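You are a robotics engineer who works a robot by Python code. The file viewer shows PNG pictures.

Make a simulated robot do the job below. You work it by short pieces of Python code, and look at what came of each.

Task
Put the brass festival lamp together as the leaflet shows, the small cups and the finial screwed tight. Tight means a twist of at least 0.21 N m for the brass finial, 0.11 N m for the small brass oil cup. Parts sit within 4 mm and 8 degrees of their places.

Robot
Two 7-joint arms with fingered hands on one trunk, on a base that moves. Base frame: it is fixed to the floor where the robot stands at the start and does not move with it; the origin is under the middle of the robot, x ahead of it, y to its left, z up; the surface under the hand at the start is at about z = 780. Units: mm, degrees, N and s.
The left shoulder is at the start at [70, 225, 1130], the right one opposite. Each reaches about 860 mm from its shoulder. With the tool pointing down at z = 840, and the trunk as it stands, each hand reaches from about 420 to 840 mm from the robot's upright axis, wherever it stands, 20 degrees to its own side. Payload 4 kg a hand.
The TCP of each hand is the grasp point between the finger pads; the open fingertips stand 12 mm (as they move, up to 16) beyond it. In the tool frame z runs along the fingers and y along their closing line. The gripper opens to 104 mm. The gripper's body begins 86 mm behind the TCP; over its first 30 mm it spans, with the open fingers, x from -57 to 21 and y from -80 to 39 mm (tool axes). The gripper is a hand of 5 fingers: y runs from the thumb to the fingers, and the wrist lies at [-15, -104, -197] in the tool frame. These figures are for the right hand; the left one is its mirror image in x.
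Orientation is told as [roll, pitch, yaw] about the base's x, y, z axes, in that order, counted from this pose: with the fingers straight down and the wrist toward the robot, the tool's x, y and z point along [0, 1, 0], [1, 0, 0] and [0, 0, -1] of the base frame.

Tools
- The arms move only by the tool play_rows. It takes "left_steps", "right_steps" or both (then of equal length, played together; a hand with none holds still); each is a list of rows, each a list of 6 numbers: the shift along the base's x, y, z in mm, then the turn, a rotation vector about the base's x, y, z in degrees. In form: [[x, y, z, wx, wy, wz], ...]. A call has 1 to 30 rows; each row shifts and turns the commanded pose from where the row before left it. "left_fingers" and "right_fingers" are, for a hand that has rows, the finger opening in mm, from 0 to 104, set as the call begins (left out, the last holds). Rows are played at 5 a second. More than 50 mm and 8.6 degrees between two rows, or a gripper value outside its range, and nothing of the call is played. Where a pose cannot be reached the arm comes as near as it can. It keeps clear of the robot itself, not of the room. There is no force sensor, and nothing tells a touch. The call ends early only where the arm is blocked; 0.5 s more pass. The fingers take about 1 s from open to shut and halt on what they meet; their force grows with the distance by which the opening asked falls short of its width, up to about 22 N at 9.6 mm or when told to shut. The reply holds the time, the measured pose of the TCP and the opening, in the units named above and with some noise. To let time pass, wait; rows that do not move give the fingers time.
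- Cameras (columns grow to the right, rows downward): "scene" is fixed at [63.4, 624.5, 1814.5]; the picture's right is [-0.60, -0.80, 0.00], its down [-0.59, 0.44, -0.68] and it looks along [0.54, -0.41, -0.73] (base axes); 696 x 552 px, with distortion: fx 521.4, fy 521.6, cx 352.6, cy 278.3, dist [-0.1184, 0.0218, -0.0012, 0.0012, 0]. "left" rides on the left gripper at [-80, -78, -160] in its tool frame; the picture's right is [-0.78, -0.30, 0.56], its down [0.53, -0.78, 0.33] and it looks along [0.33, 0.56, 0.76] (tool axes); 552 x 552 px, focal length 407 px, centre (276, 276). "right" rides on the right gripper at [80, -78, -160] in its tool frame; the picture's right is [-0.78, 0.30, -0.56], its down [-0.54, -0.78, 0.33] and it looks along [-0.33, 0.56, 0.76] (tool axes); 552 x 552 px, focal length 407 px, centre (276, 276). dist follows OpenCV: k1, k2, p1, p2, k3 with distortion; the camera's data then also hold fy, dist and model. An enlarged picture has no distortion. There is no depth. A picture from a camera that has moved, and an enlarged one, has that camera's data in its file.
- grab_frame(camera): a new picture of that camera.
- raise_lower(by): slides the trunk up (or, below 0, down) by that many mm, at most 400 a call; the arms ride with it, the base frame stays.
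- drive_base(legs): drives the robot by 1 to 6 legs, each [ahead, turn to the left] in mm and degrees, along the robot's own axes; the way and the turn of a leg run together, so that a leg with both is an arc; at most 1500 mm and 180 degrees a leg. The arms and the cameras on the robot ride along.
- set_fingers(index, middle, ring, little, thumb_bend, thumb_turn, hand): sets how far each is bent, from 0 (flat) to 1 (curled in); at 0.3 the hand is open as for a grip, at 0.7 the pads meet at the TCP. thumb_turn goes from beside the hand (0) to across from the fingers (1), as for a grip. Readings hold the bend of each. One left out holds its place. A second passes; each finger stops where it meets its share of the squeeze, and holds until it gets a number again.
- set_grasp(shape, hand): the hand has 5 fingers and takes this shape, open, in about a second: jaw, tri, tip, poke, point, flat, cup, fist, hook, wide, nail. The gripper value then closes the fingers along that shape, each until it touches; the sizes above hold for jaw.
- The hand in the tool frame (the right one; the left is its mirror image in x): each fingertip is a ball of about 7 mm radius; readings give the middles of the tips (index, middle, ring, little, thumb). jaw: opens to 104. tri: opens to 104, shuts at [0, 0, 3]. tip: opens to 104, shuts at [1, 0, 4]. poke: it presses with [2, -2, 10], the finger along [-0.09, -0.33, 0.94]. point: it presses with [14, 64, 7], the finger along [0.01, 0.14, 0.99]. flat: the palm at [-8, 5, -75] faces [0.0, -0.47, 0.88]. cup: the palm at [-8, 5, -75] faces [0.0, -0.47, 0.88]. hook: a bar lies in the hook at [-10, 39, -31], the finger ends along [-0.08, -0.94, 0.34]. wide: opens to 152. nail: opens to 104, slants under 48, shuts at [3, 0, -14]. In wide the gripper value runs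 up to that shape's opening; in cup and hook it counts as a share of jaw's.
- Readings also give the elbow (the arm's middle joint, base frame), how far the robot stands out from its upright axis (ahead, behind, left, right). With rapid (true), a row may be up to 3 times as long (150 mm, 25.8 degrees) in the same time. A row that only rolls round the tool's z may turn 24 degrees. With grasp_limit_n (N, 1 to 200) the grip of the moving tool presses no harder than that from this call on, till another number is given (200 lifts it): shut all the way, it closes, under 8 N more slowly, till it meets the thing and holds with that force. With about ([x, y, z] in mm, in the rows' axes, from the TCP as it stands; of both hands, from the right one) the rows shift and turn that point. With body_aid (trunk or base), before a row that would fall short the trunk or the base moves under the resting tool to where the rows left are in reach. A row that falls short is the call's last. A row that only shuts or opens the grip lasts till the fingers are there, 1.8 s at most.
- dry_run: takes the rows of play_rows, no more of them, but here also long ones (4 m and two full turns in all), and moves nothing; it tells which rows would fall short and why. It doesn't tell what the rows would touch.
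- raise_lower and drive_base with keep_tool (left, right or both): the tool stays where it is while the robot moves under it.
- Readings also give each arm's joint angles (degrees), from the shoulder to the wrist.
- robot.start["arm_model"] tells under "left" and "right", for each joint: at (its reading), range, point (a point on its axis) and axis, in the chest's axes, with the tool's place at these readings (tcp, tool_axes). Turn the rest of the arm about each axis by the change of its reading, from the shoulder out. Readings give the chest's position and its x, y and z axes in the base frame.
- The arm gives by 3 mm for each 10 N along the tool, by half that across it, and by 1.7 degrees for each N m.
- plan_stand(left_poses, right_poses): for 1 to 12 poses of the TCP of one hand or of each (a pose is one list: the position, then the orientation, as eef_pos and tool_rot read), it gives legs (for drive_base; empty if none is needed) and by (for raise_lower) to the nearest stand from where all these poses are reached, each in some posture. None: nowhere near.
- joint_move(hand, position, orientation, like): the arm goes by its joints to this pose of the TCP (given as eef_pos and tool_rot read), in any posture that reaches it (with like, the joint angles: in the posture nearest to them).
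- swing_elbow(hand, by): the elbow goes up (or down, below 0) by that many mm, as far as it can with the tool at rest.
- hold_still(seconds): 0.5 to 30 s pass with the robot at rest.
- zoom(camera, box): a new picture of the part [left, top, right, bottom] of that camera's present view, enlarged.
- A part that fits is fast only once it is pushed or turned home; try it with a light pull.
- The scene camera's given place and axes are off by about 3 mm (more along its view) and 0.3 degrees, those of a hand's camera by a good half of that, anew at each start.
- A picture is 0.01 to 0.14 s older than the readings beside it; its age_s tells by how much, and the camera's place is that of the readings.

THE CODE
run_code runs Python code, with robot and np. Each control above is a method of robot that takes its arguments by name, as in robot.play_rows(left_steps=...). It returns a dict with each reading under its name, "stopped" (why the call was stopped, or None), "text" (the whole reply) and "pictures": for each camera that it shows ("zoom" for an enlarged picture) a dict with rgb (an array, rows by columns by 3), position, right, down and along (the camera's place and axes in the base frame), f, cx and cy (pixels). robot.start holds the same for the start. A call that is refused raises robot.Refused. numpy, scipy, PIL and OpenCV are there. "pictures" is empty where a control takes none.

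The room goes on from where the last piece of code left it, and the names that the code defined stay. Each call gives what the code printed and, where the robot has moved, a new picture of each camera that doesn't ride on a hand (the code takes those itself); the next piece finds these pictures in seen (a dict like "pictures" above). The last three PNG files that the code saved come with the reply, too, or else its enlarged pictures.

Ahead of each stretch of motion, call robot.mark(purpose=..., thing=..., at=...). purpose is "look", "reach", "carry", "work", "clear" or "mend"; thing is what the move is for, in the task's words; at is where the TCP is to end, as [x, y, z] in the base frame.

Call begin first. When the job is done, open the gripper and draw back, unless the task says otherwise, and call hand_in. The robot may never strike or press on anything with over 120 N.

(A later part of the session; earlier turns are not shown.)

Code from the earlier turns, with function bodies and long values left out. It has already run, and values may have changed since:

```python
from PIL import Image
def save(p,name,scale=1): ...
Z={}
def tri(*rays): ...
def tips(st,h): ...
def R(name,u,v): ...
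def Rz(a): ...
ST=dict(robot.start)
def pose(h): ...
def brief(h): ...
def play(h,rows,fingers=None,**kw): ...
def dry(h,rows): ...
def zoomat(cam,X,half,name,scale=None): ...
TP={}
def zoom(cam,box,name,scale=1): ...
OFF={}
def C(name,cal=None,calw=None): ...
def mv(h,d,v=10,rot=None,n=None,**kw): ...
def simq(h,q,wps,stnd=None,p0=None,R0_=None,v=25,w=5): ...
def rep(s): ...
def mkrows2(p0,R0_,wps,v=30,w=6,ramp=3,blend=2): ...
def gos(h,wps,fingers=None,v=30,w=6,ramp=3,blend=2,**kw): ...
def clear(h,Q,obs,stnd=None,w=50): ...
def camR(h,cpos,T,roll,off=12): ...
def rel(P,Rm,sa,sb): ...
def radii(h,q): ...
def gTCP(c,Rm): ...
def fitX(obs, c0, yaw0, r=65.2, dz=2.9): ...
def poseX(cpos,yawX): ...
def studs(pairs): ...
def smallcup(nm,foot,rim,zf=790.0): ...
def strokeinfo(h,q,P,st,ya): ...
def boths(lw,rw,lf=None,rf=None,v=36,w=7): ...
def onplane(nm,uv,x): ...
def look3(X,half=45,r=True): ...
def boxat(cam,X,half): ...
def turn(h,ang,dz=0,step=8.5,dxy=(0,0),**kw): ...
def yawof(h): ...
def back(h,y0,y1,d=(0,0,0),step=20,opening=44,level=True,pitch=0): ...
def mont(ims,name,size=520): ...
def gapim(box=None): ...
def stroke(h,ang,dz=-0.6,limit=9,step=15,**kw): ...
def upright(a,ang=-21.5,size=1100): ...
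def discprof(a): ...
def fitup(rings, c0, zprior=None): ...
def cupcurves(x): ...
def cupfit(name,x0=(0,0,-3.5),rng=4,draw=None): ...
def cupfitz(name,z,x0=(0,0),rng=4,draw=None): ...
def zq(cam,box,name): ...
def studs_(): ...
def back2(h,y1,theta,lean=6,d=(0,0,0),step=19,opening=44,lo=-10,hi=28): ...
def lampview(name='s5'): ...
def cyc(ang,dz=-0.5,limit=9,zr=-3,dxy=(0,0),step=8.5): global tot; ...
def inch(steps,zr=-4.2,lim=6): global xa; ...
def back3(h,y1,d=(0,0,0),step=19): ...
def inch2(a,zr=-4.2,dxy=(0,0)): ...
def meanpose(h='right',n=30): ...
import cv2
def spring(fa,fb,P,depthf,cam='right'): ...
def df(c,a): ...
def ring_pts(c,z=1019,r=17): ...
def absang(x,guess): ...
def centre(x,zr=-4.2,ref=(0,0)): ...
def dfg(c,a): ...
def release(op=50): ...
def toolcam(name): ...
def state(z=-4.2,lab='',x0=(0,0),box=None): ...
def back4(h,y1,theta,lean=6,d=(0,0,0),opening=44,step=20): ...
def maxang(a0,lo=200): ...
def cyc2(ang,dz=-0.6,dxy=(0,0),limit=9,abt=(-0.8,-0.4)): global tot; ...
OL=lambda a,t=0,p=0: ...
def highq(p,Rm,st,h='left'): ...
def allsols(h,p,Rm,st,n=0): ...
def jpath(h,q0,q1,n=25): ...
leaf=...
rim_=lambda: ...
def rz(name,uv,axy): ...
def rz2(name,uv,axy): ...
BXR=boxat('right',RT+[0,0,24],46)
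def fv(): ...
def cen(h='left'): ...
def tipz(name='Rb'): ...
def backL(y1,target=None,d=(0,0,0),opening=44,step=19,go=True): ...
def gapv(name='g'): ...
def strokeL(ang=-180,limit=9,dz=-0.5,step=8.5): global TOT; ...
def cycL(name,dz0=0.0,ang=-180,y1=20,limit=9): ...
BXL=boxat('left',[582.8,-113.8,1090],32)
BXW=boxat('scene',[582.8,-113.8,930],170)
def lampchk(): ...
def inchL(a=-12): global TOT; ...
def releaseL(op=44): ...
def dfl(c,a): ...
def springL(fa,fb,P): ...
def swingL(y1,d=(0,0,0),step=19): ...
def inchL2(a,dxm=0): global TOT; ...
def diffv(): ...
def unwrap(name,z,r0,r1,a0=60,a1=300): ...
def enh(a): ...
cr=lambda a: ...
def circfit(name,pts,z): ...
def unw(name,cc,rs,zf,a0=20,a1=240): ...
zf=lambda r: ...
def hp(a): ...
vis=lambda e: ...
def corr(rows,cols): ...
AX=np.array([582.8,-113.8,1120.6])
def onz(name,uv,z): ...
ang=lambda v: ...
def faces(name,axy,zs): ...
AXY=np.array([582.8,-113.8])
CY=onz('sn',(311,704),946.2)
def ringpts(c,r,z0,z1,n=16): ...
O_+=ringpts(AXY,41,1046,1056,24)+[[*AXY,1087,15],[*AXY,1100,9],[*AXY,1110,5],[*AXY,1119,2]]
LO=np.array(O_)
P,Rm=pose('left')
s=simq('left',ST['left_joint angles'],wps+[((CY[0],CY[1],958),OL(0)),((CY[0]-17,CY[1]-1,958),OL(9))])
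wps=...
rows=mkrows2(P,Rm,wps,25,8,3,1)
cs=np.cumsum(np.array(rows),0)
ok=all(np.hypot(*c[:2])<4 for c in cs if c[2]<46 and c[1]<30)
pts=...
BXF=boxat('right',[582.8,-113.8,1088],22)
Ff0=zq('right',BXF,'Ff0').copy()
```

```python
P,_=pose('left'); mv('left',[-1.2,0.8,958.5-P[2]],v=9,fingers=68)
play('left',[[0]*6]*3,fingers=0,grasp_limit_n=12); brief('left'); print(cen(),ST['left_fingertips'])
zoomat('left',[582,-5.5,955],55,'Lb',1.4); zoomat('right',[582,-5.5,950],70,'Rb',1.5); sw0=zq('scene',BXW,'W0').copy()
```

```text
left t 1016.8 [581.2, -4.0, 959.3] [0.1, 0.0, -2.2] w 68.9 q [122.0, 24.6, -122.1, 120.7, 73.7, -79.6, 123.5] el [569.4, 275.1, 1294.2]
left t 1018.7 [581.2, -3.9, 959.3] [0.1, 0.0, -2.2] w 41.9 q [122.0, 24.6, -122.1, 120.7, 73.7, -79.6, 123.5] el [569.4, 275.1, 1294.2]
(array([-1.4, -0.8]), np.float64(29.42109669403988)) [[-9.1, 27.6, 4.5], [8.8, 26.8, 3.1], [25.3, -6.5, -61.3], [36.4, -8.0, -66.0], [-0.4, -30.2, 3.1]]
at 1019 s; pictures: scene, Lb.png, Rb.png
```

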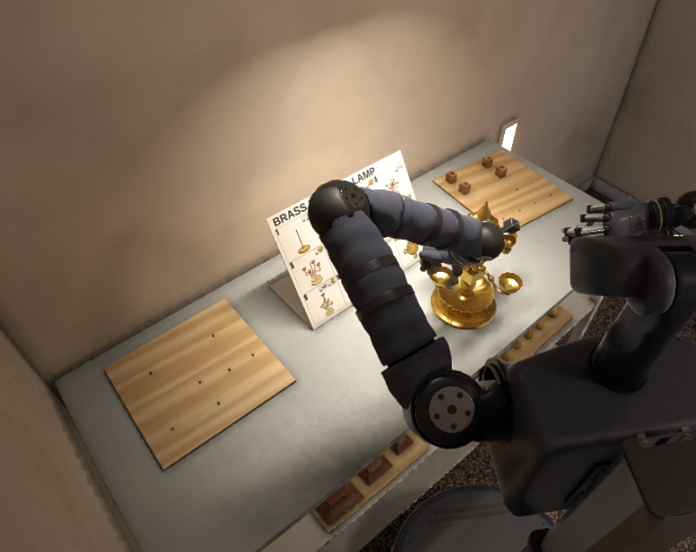

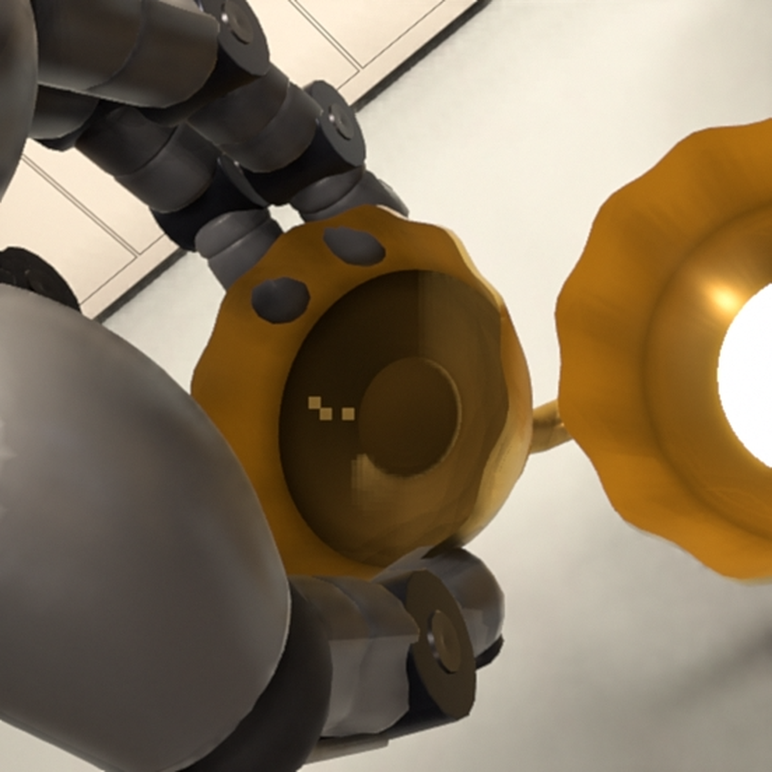

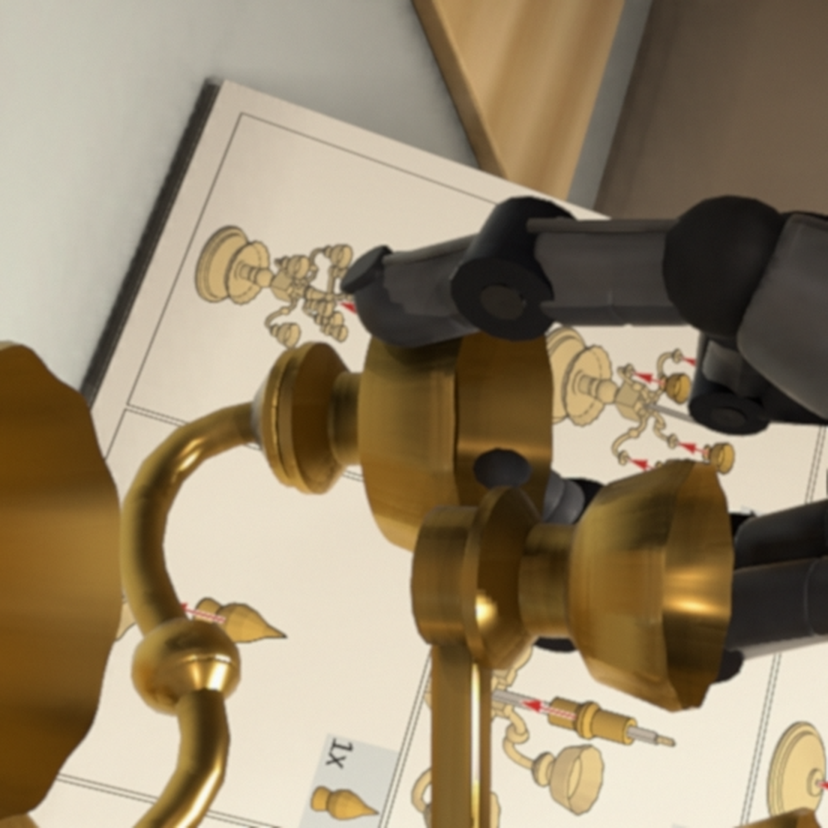

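```python
def arcL(a,dz=0,n=4):
    P,_=pose('left'); c,_r=cen(); ab=[0.6,-108.5,0.0] if 'ABH' not in globals() else ABH
    wts=np.ones(n); wts[0]=wts[-1]=0.5; wts/=wts.sum()
    rows=[[0,0,float(dz*f),0,0,float(a*f)] for f in wts]
    r=play('left',rows,about=[float(x) for x in ab]); brief('left'); globals()['ABH']=list(Rz(a)@np.array(ab)); return r
def hubv():
    w=zq('scene',BXW,'W1'); a=sw0; im=np.zeros_like(a); im[...,0]=cv2.cvtColor(a,cv2.COLOR_RGB2GRAY); im[...,1]=im[...,2]=cv2.cvtColor(w,cv2.COLOR_RGB2GRAY)
    Image.fromarray(im[20:540,160:570]).resize((820,1040),Image.LANCZOS).save('df.png')
    zoomat('right',[582,-60,970],100,'Rb',1.7); f=zq('right',BXF,'Ff1'); mont([Ff0,f],'m',560)
arcL(4,dz=-0.5,n=5); print(cen()); hubv()
```

```text
left t 1020.1 [575.3, -4.7, 959.4] [0.2, -0.2, 2.0] w 41.2 q [121.7, 22.6, -121.2, 120.3, 76.0, -82.3, 127.9] el [568.7, 264.3, 1299.0]
(array([-1.39, -0.49]), np.float64(29.126604064386488))
at 1020 s; pictures: scene, df.png, Rb.png, m.png
```

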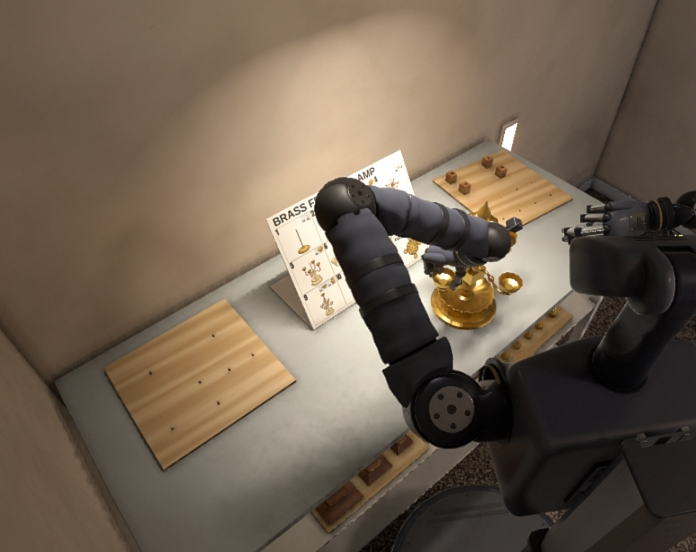

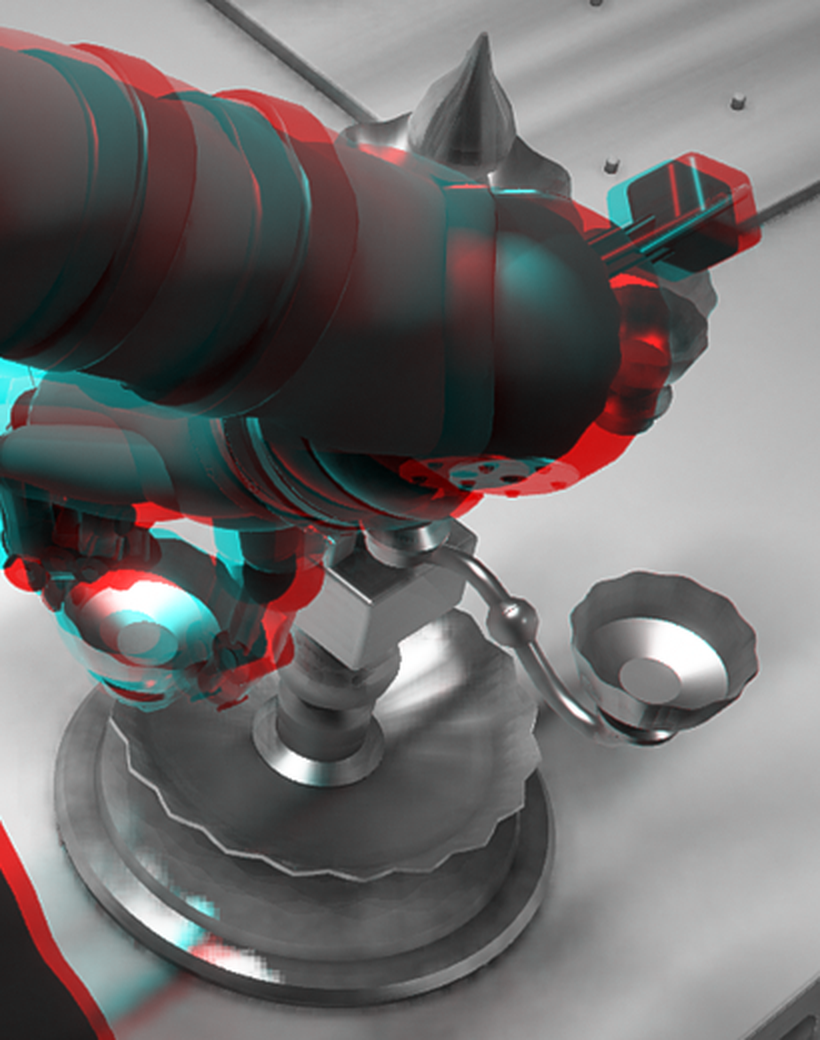

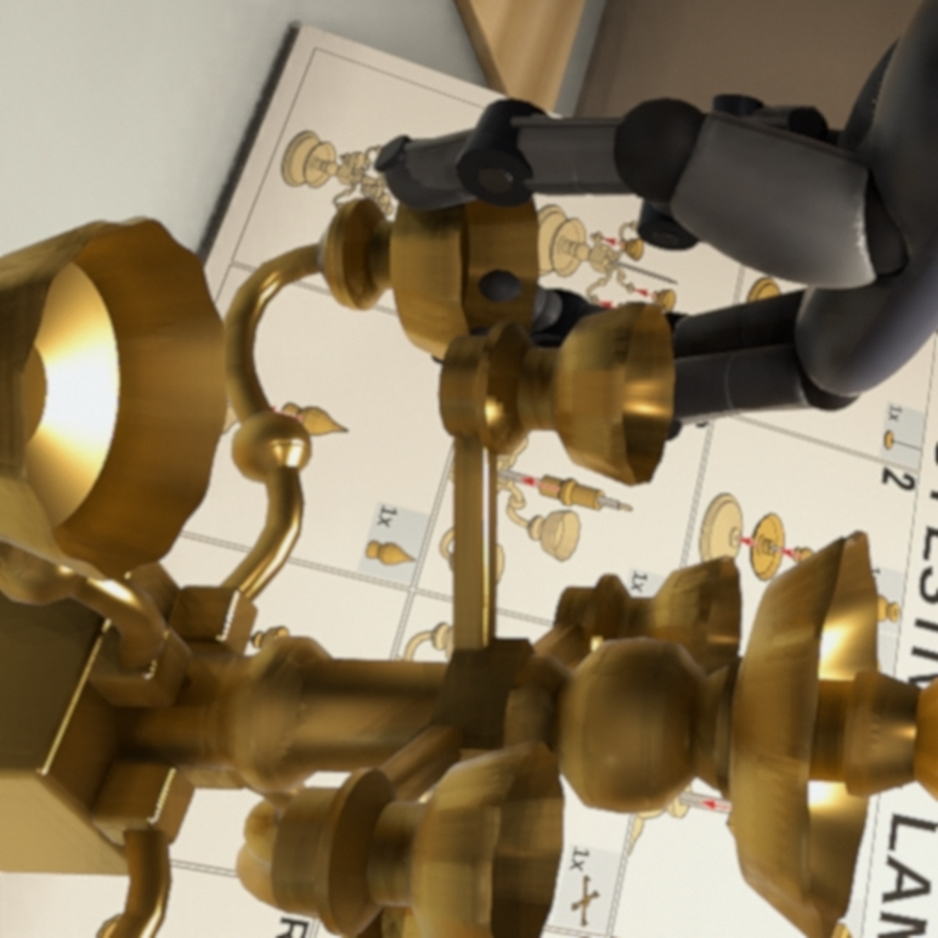

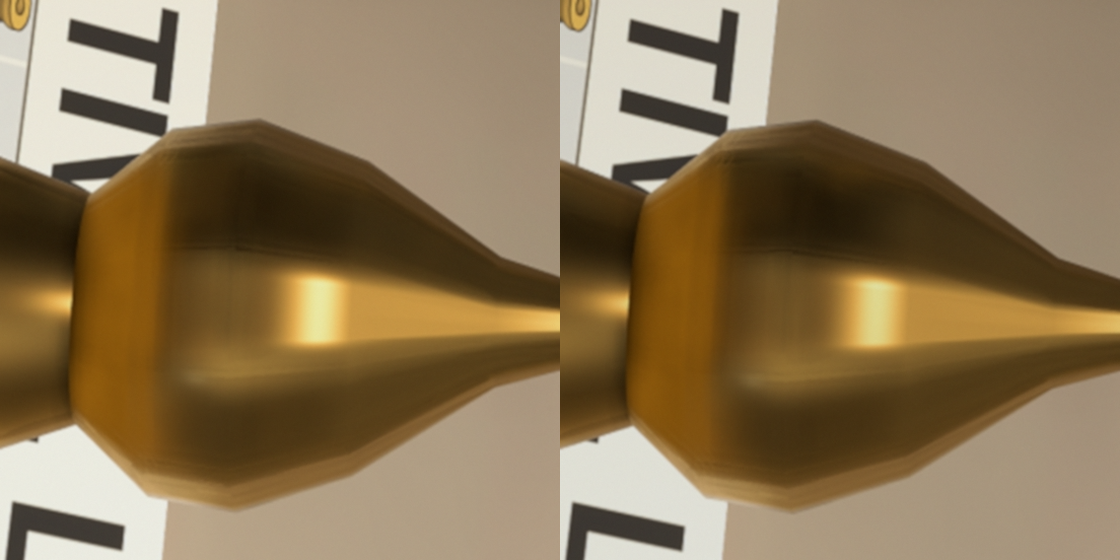

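```python
arcL(3,n=4); print(cen()); hubv(); zoomat('right',[572,-5.5,935],40,'Rb2',1.4)
```

```text
left t 1021.3 [571.2, -4.1, 958.7] [0.1, -0.1, 5.2] w 40.8 q [121.4, 21.5, -120.6, 119.7, 77.7, -84.0, 130.8] el [568.2, 258.4, 1297.4]
(array([ 0.4 , -0.04]), np.float64(29.5175748251888))
at 1021 s; pictures: scene, Rb.png, m.png, Rb2.png
```

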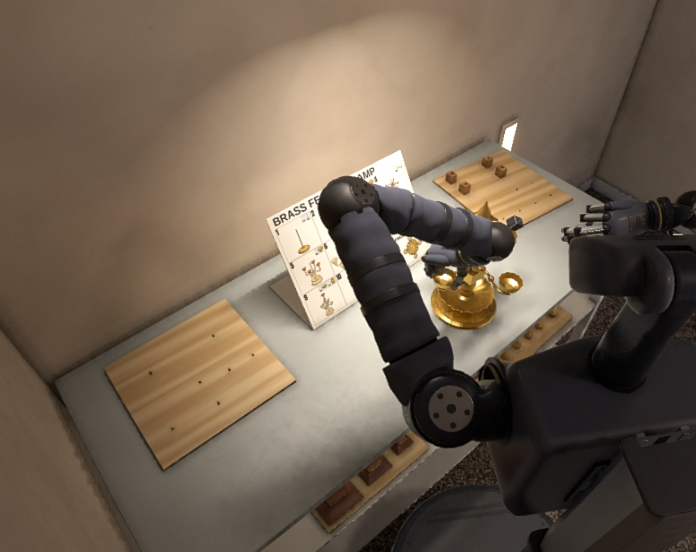

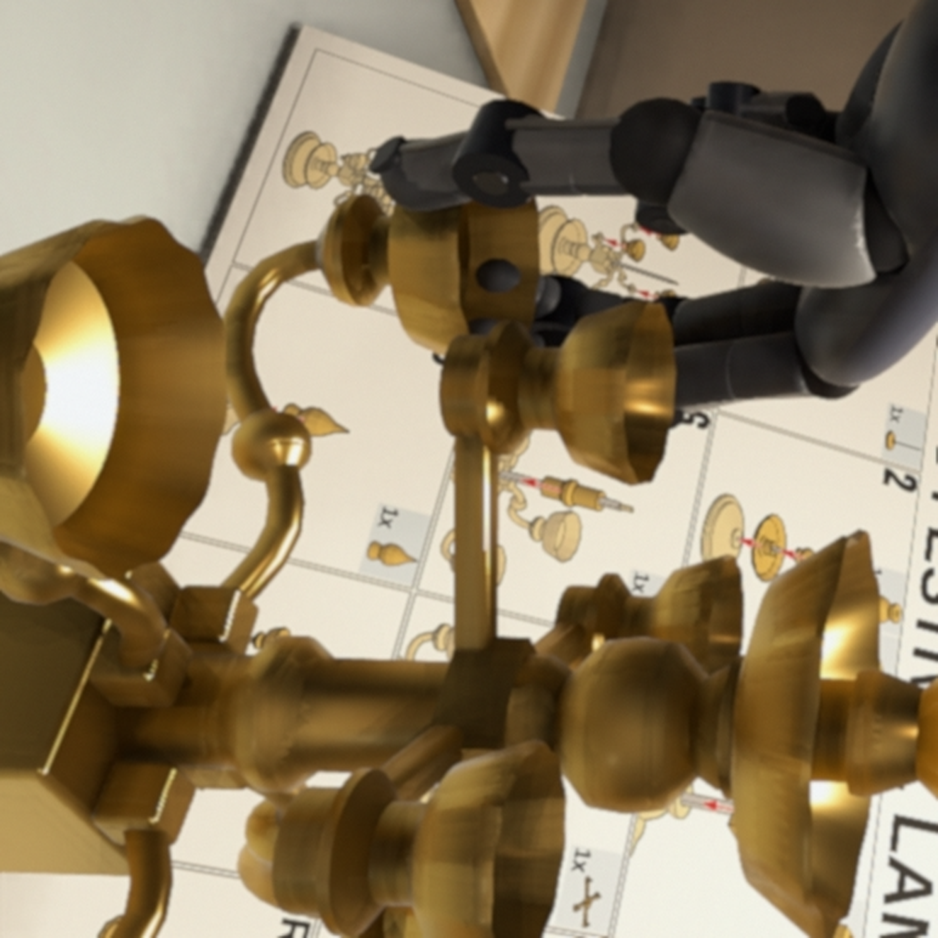

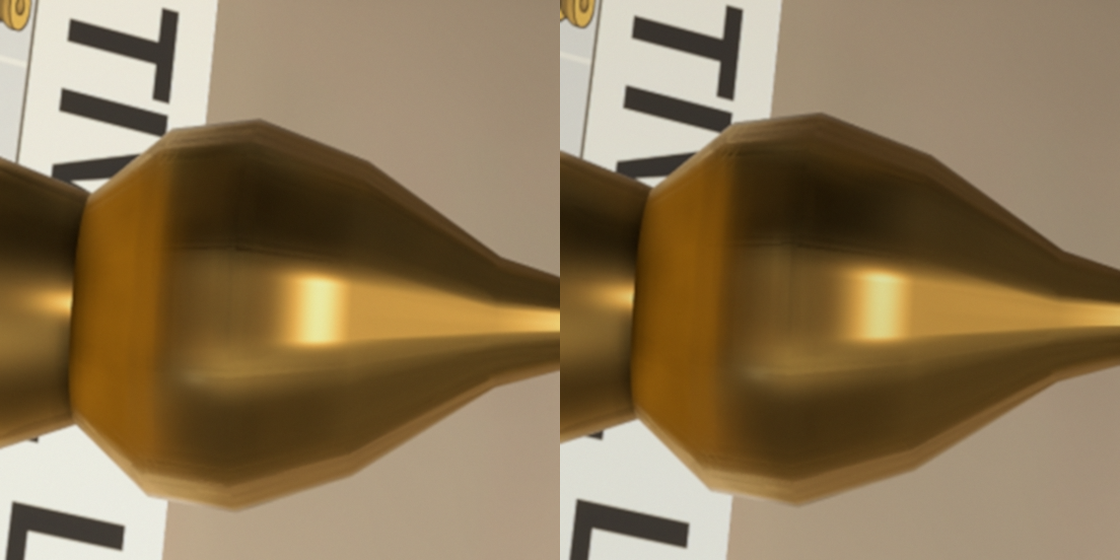

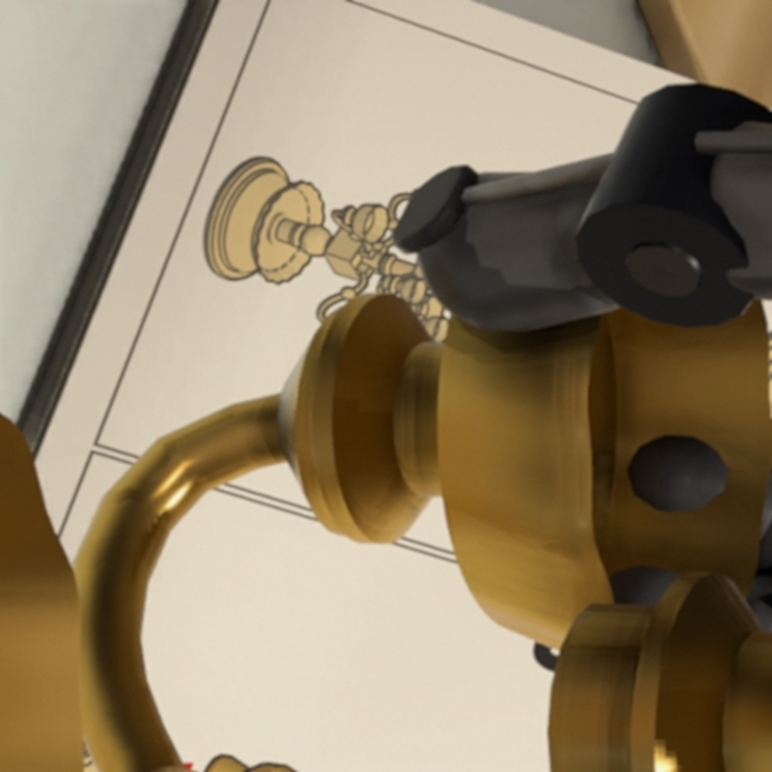

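```python
Image.open('df.png').save('df2.png'); zoomat('left',pose('left')[0]-[0,0,4],55,'Lc',1.4); print(ST['left_fingertips'],ST['left_eef_pos'])
```

```text
[[-9.4, 27.8, 4.3], [9.3, 28.1, 4.8], [25.4, -5.3, -64.8], [37.3, -6.0, -70.0], [-1.5, -29.5, 2.7]] [571.2, -4.1, 958.7]
at 1021 s; pictures: df2.png, Lc.png
```

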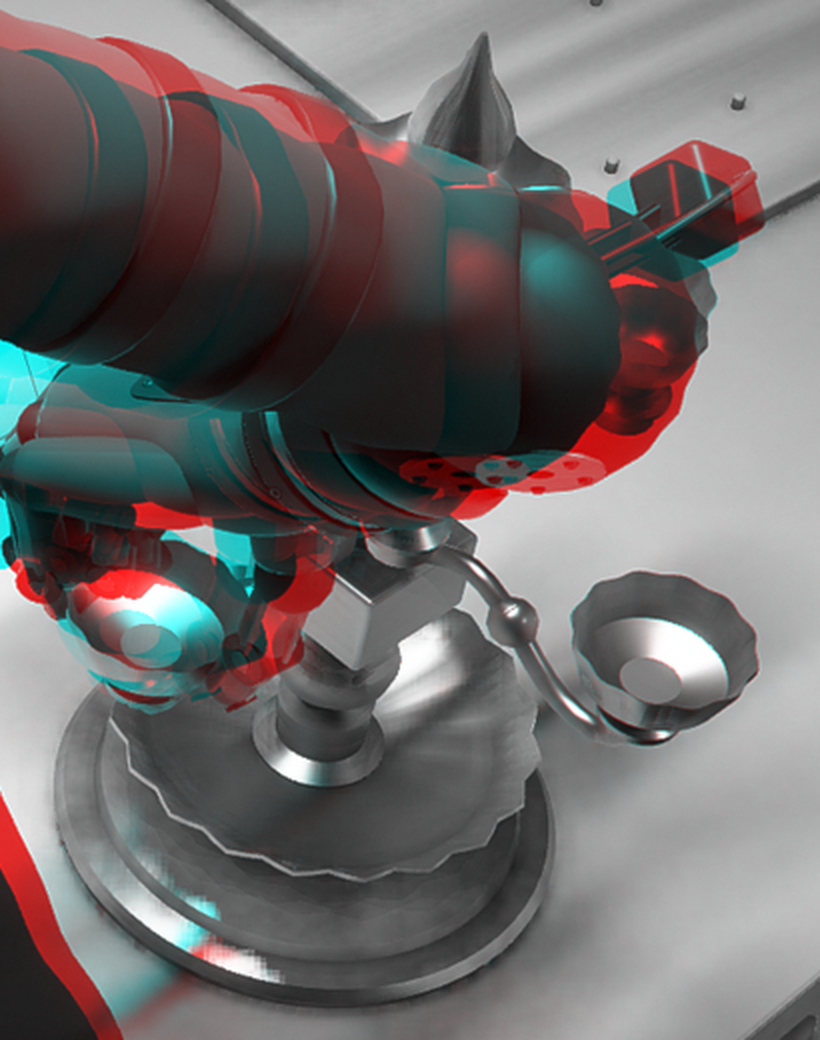

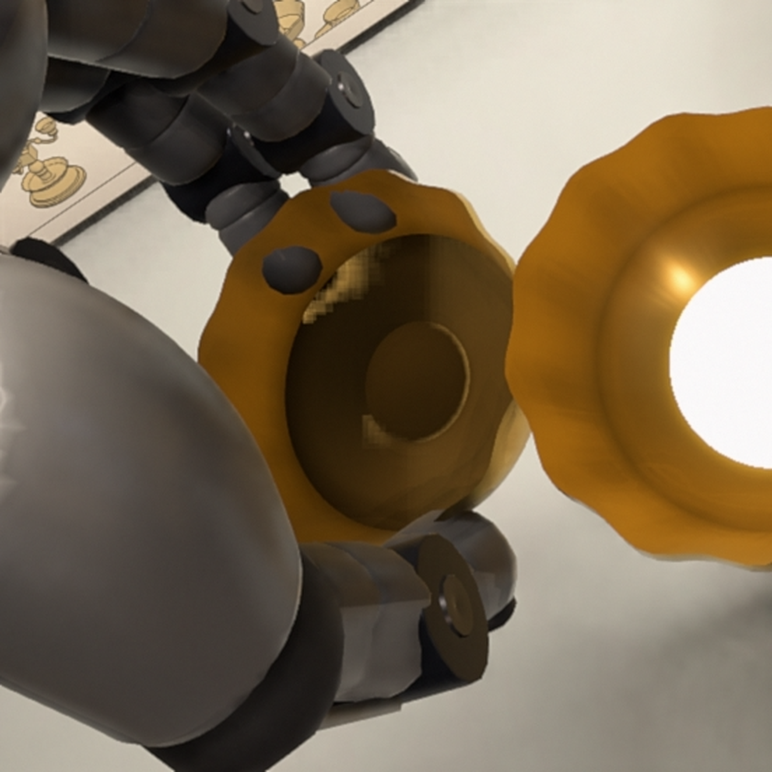

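```python
f0=robot.grab_frame(camera='left')['pictures']['left']
arcL(2.5,n=4); print(cen()); hubv(); Image.open('df.png').save('df2.png')
```

```text
left t 1022.5 [569.8, -6.3, 959.0] [0.1, -0.5, 7.7] w 42.3 q [122.0, 20.0, -121.0, 119.2, 79.4, -84.8, 133.5] el [564.4, 252.4, 1299.4]
(array([-1.28,  2.08]), np.float64(29.080670298100962))
at 1022 s; pictures: scene, Rb.png, m.png, df2.png
```

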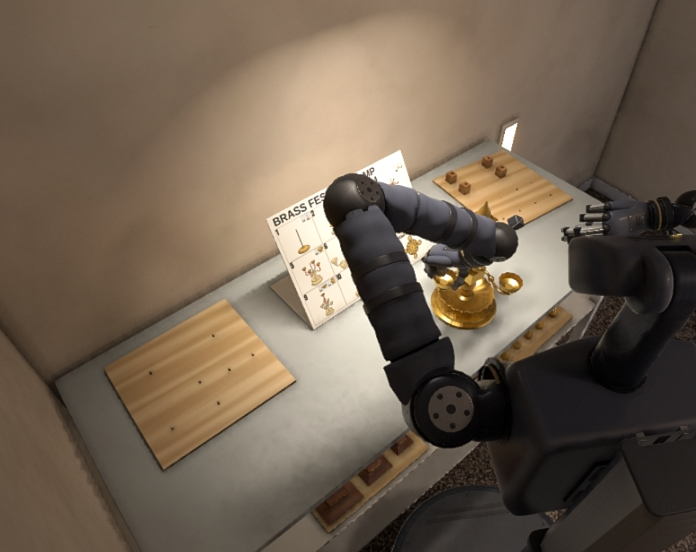

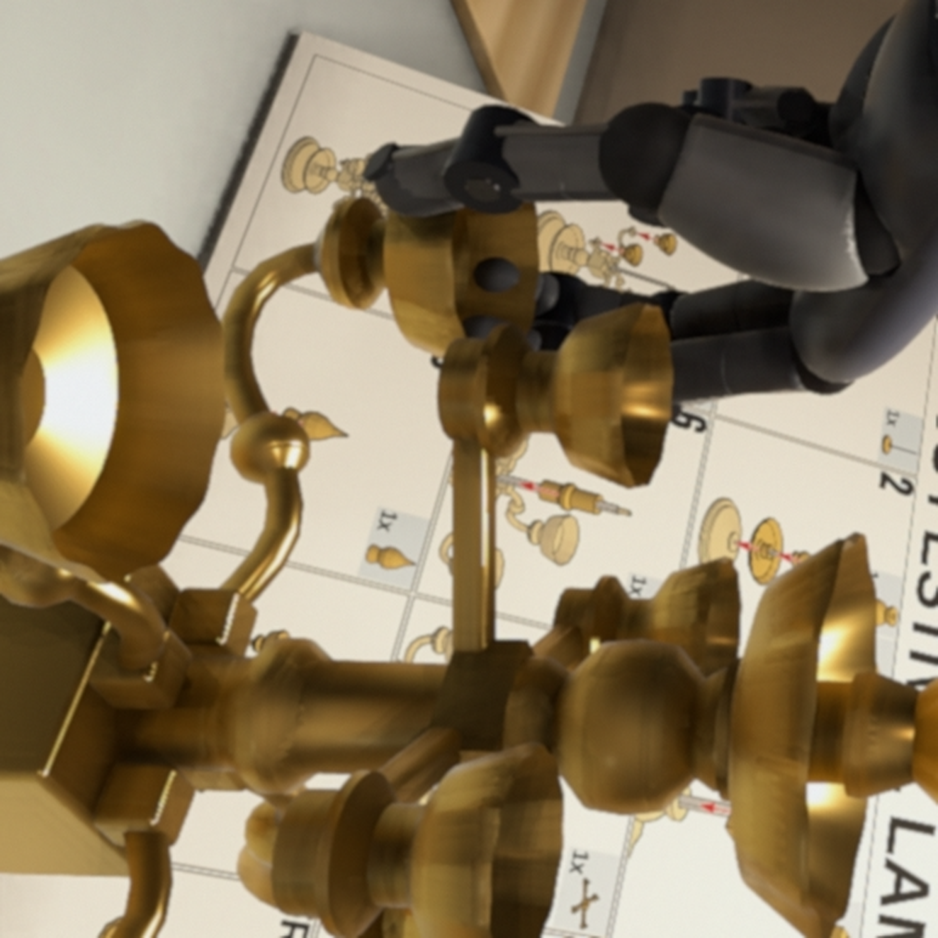

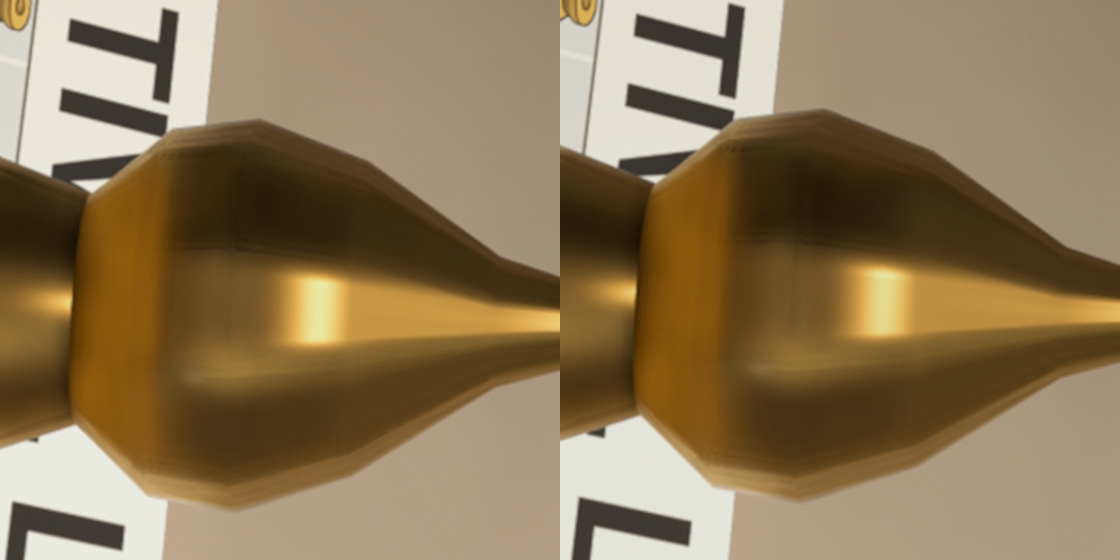

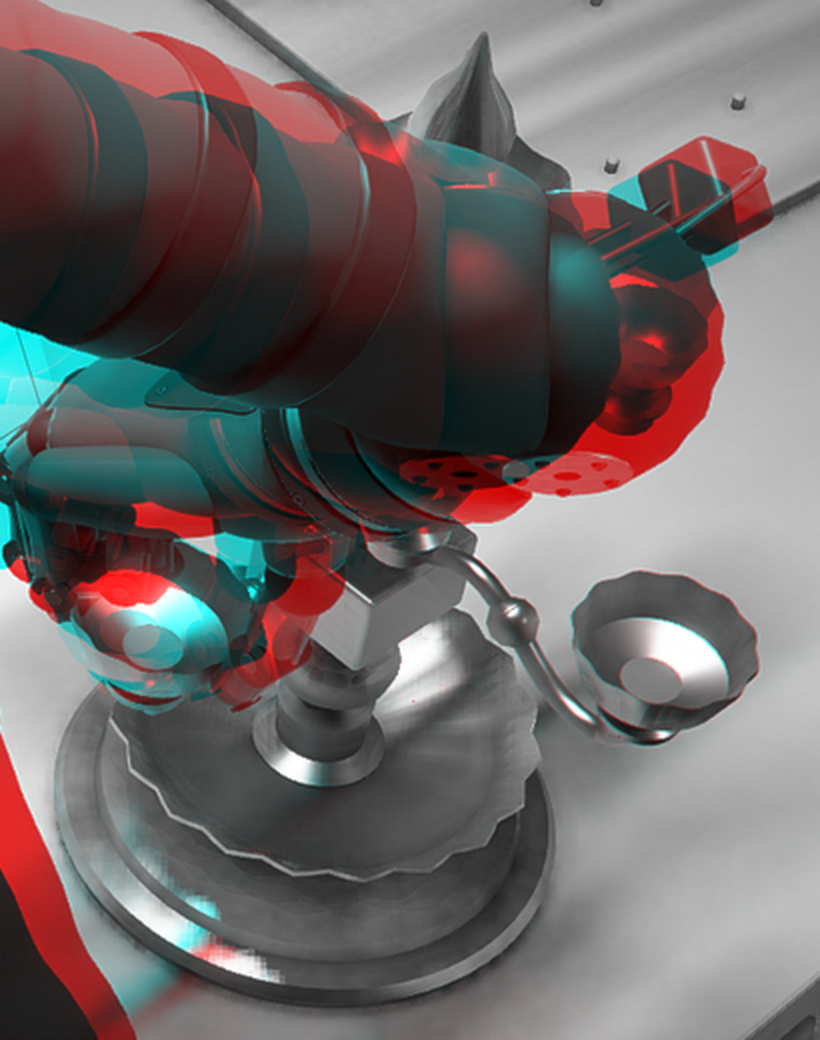

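```python
arcL(-9.5,dz=0.3,n=6); print(cen()); hubv(); Image.open('df.png').save('df2.png')
```

```text
left t 1024.1 [581.7, -2.8, 958.3] [-0.1, 0.2, -1.7] w 42.3 q [122.1, 24.7, -122.1, 120.7, 74.1, -79.5, 123.7] el [572.0, 276.4, 1298.0]
(array([ 1.26, -0.57]), np.float64(29.243368626589664))
at 1024 s; pictures: scene, Rb.png, m.png, df2.png
```

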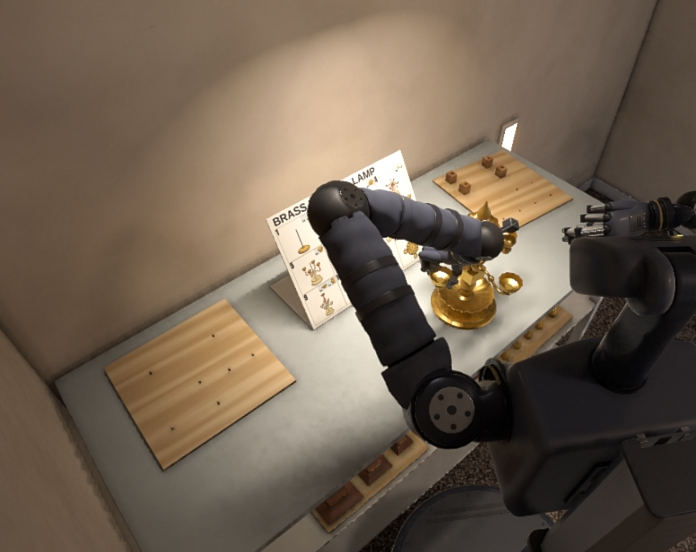

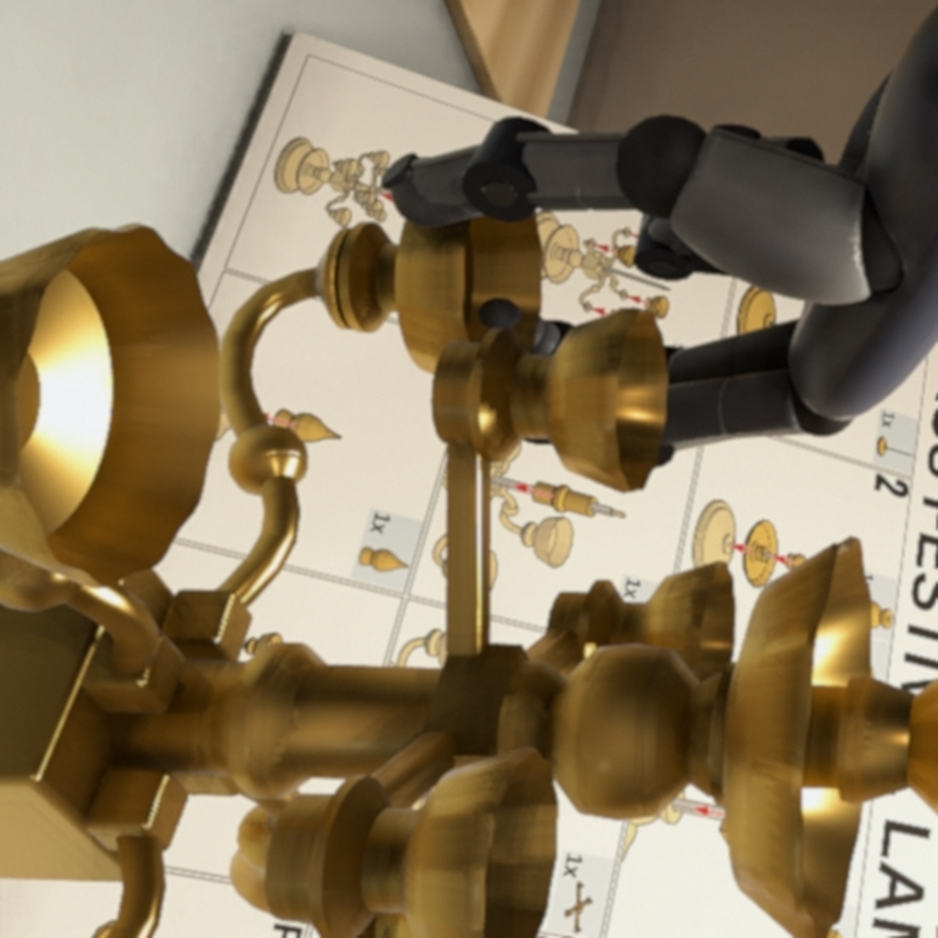

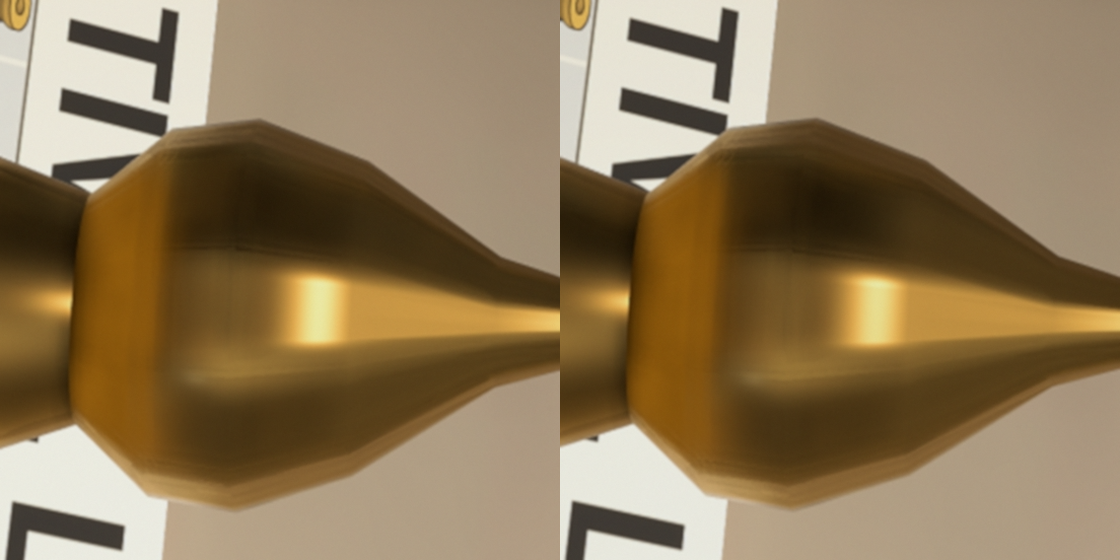

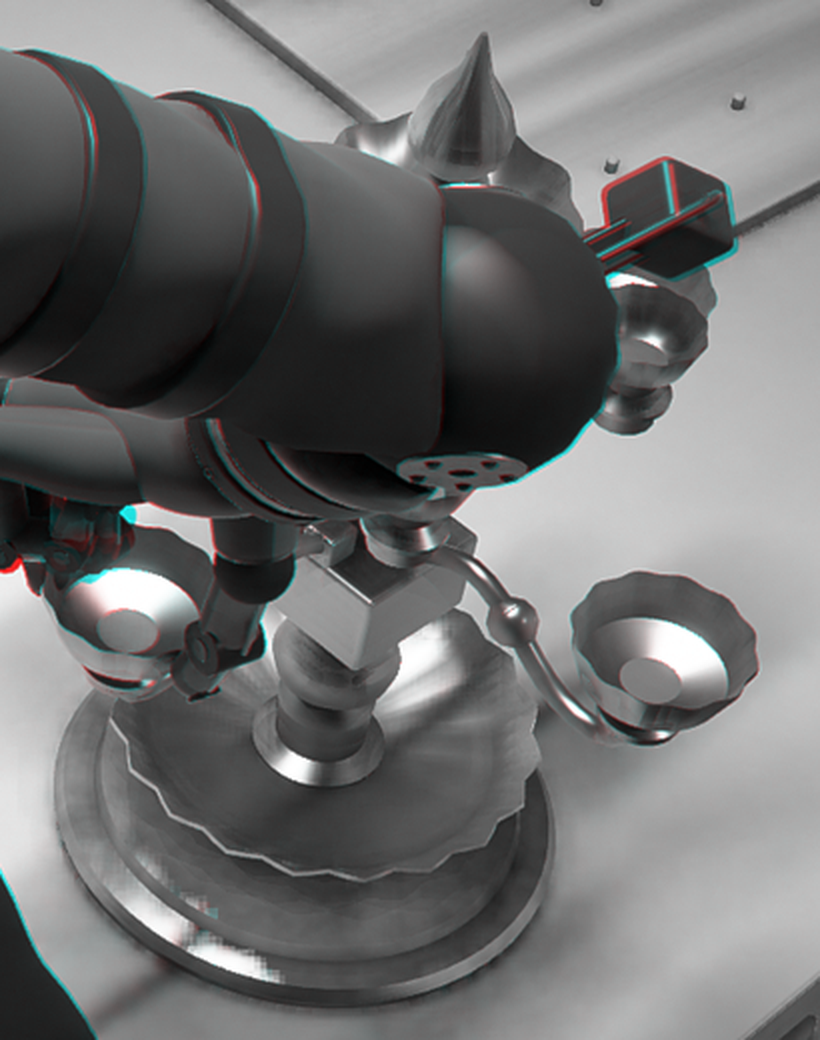

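```python
robot.mark(purpose='mend',thing='brass finial',at=[583.5,-114.3,1088.3])
play('left',[[0]*6],fingers=68)
zoomat('right',[582,-5.5,935],40,'Rb2',1.2)
P,Rm=pose('left')
wps=[((P[0],P[1],1040),None),((582,-6,1115),OL(-14)),((583,-60,1160),OL(-85)),((583.5,-114.3,1156),OL(-158)),((583.5,-114.3,1140),OL(-158))]
s=simq('left',ST['left_joint angles'],wps); print(rep(s)); print(clear('left',s['Q'],np.r_[LO,leaf],w=68))
gos('left',wps,v=25,w=8,ramp=3,blend=1)
zoomat('left',[582.8,-113.8,1105],45,'Lb',1.5)
```

```text
q [ 106.   11.  -81.   49.  132. -104.  -76.] margins [34. 33. 25. 23. 31. 11. 48.] err 0 minJ6 64 el_end [ 572.  180. 1234.] ymax 365 zmin 1234
{'thumbb': (23, 0), 'index2': (23, 0), 'index': (25, 1), 'mid': (27, 24), 'palm1': (28, 0)}
left t 1031.7 [584.1, -116.1, 1139.3] [0.1, 0.0, -158.2] w 67.3 q [105.4, 10.3, -80.0, 48.5, 131.6, -103.8, -76.0] el [574.3, 179.2, 1233.8]
at 1032 s; pictures: scene, Rb2.png, Lb.png
```

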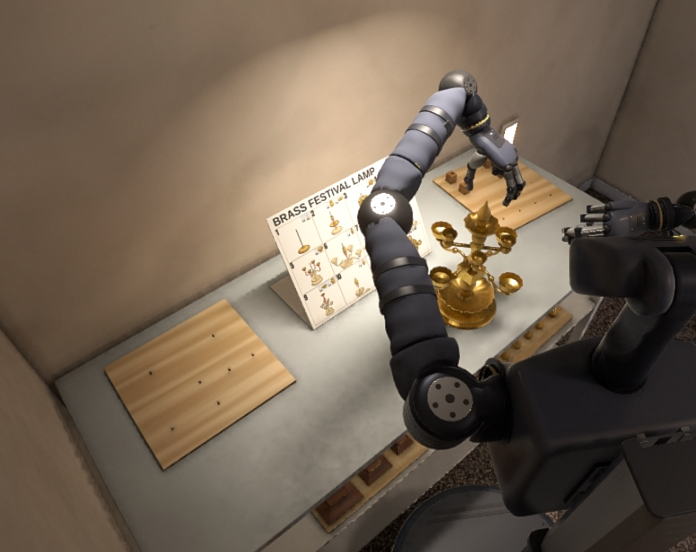

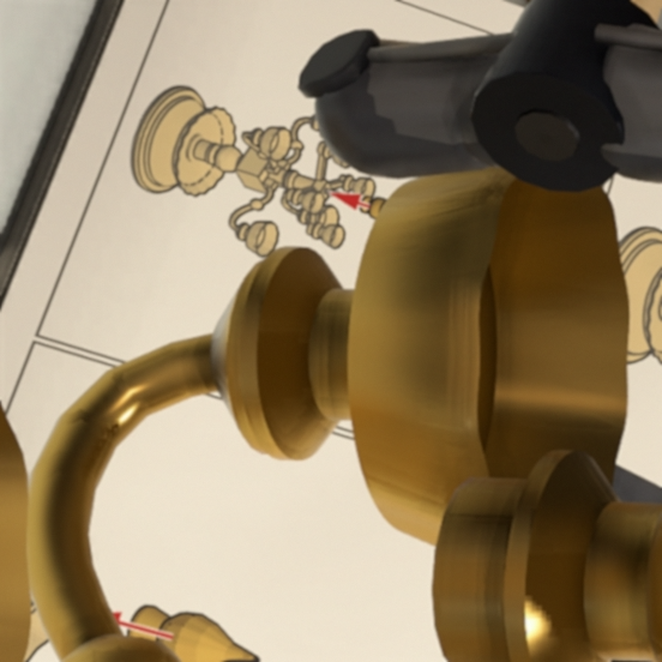

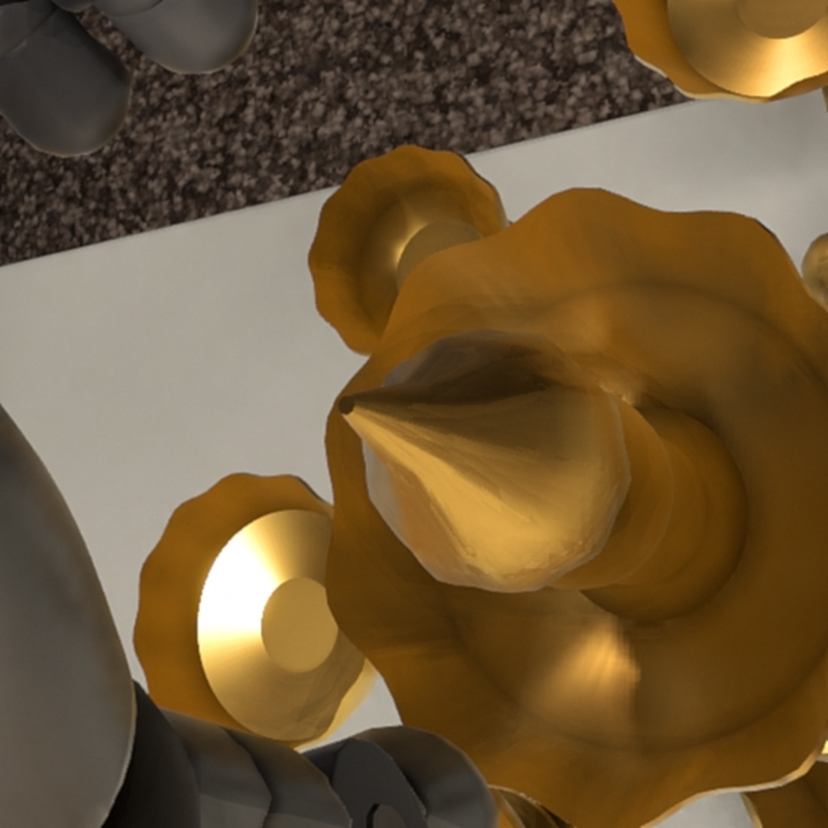

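```python
def tiptool(name,uv,dz):
    # finial point in the tool frame, given its height dz above the TCP
    c=C(name); P,Rm=TP[name]; o,d=R(name,*uv); oc=np.array([-80,-78,-160.]); dt=Rm.T@d
    return oc+dt*(-dz-oc[2])/dt[2]
P,Rm=pose('left'); OFF.pop('Lb',None)
t=tiptool('Lb',(347,405),1120.6-P[2]); print(t)
zoom('left',BXL,'Lc',1.27); ref=tiptool('Lc',(106,268),1120.6-1088); print('ref',ref)
d=Rm@np.r_[(t-ref)[:2],0]; print(d); d[2]=1088.2-P[2]
mv('left',d,v=13,fingers=44); zoom('left',BXL,'Lc',1.27)
```

```text
[-4.24 -3.26 18.7 ]
ref [ -2.44  -2.56 -32.6 ]
[-0.02  1.93 -0.  ]
left t 1033.1 [583.6, -113.0, 1089.7] [0.1, 0.0, -158.1] w 43.4 q [101.0, 14.0, -82.0, 56.4, 130.3, -98.0, -76.3] el [584.3, 194.6, 1208.9]
at 1033 s; pictures: scene, Lc.png
```

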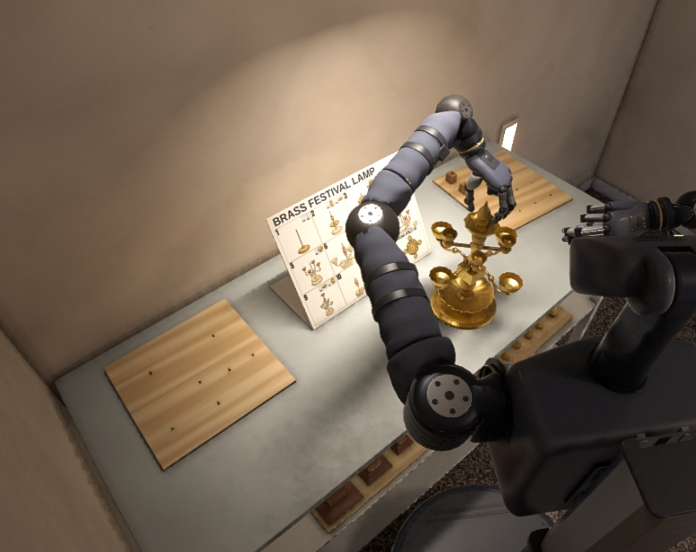

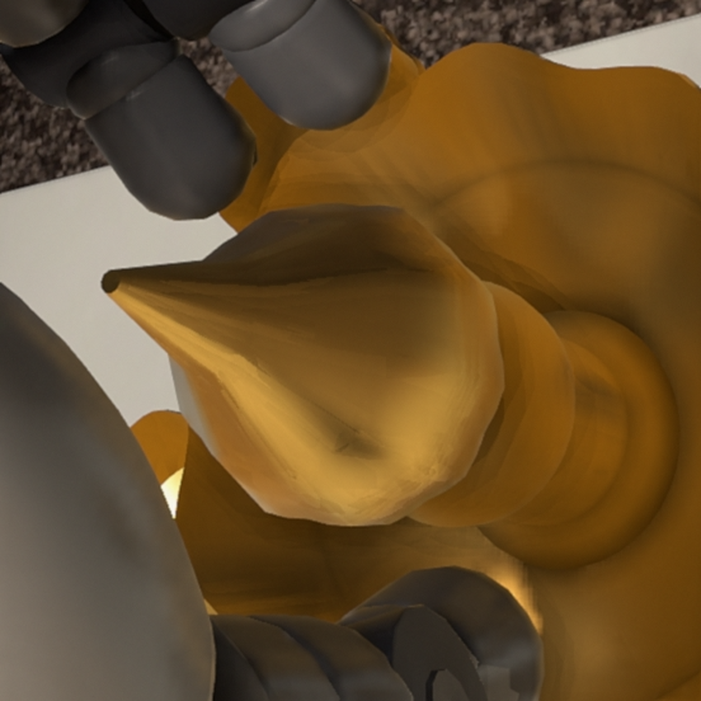

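```python
P,Rm=pose('left'); d=Rm@np.array([0.4,-0.4,0]); 
play('left',[[float(d[0]),float(d[1]),-1.0,0,0,0]]+[[0]*6]*4,fingers=0,grasp_limit_n=22); brief('left'); print(cen())
sw0=zq('scene',BXW,'W0').copy()
inchL2(18,0.0); diffv()
```

```text
left t 1034.5 [584.1, -112.9, 1087.7] [0.1, 0.1, -158.1] w 23.8 q [100.8, 14.0, -82.0, 56.3, 130.2, -97.9, -76.5] el [587.2, 196.0, 1204.5]
(array([0.29, 0.79]), np.float64(19.888655707175822))
left t 1036.2 [583.4, -110.6, 1089.0] [-0.2, 0.0, -140.4] w 19.6 q [100.9, 20.6, -82.2, 67.5, 127.3, -85.8, -58.6] el [595.2, 232.9, 1205.3]
1637 (array([2.45, 0.74]), np.float64(19.146566593206185)) [[-10.1, 15.2, 4.0], [8.5, 18.9, 3.8], [25.5, -4.3, -65.1], [37.3, -5.9, -69.9], [4.5, -18.3, 1.1]]
cups px [(0, 0.4, -1.1, 0.35), (1, -0.2, 2.9, 0.25), (2, 1.9, 1.6, 0.16), (3, 4.6, -2.2, 0.33)] px/mm 1.57
at 1036 s; pictures: scene, m.png, df.png
```

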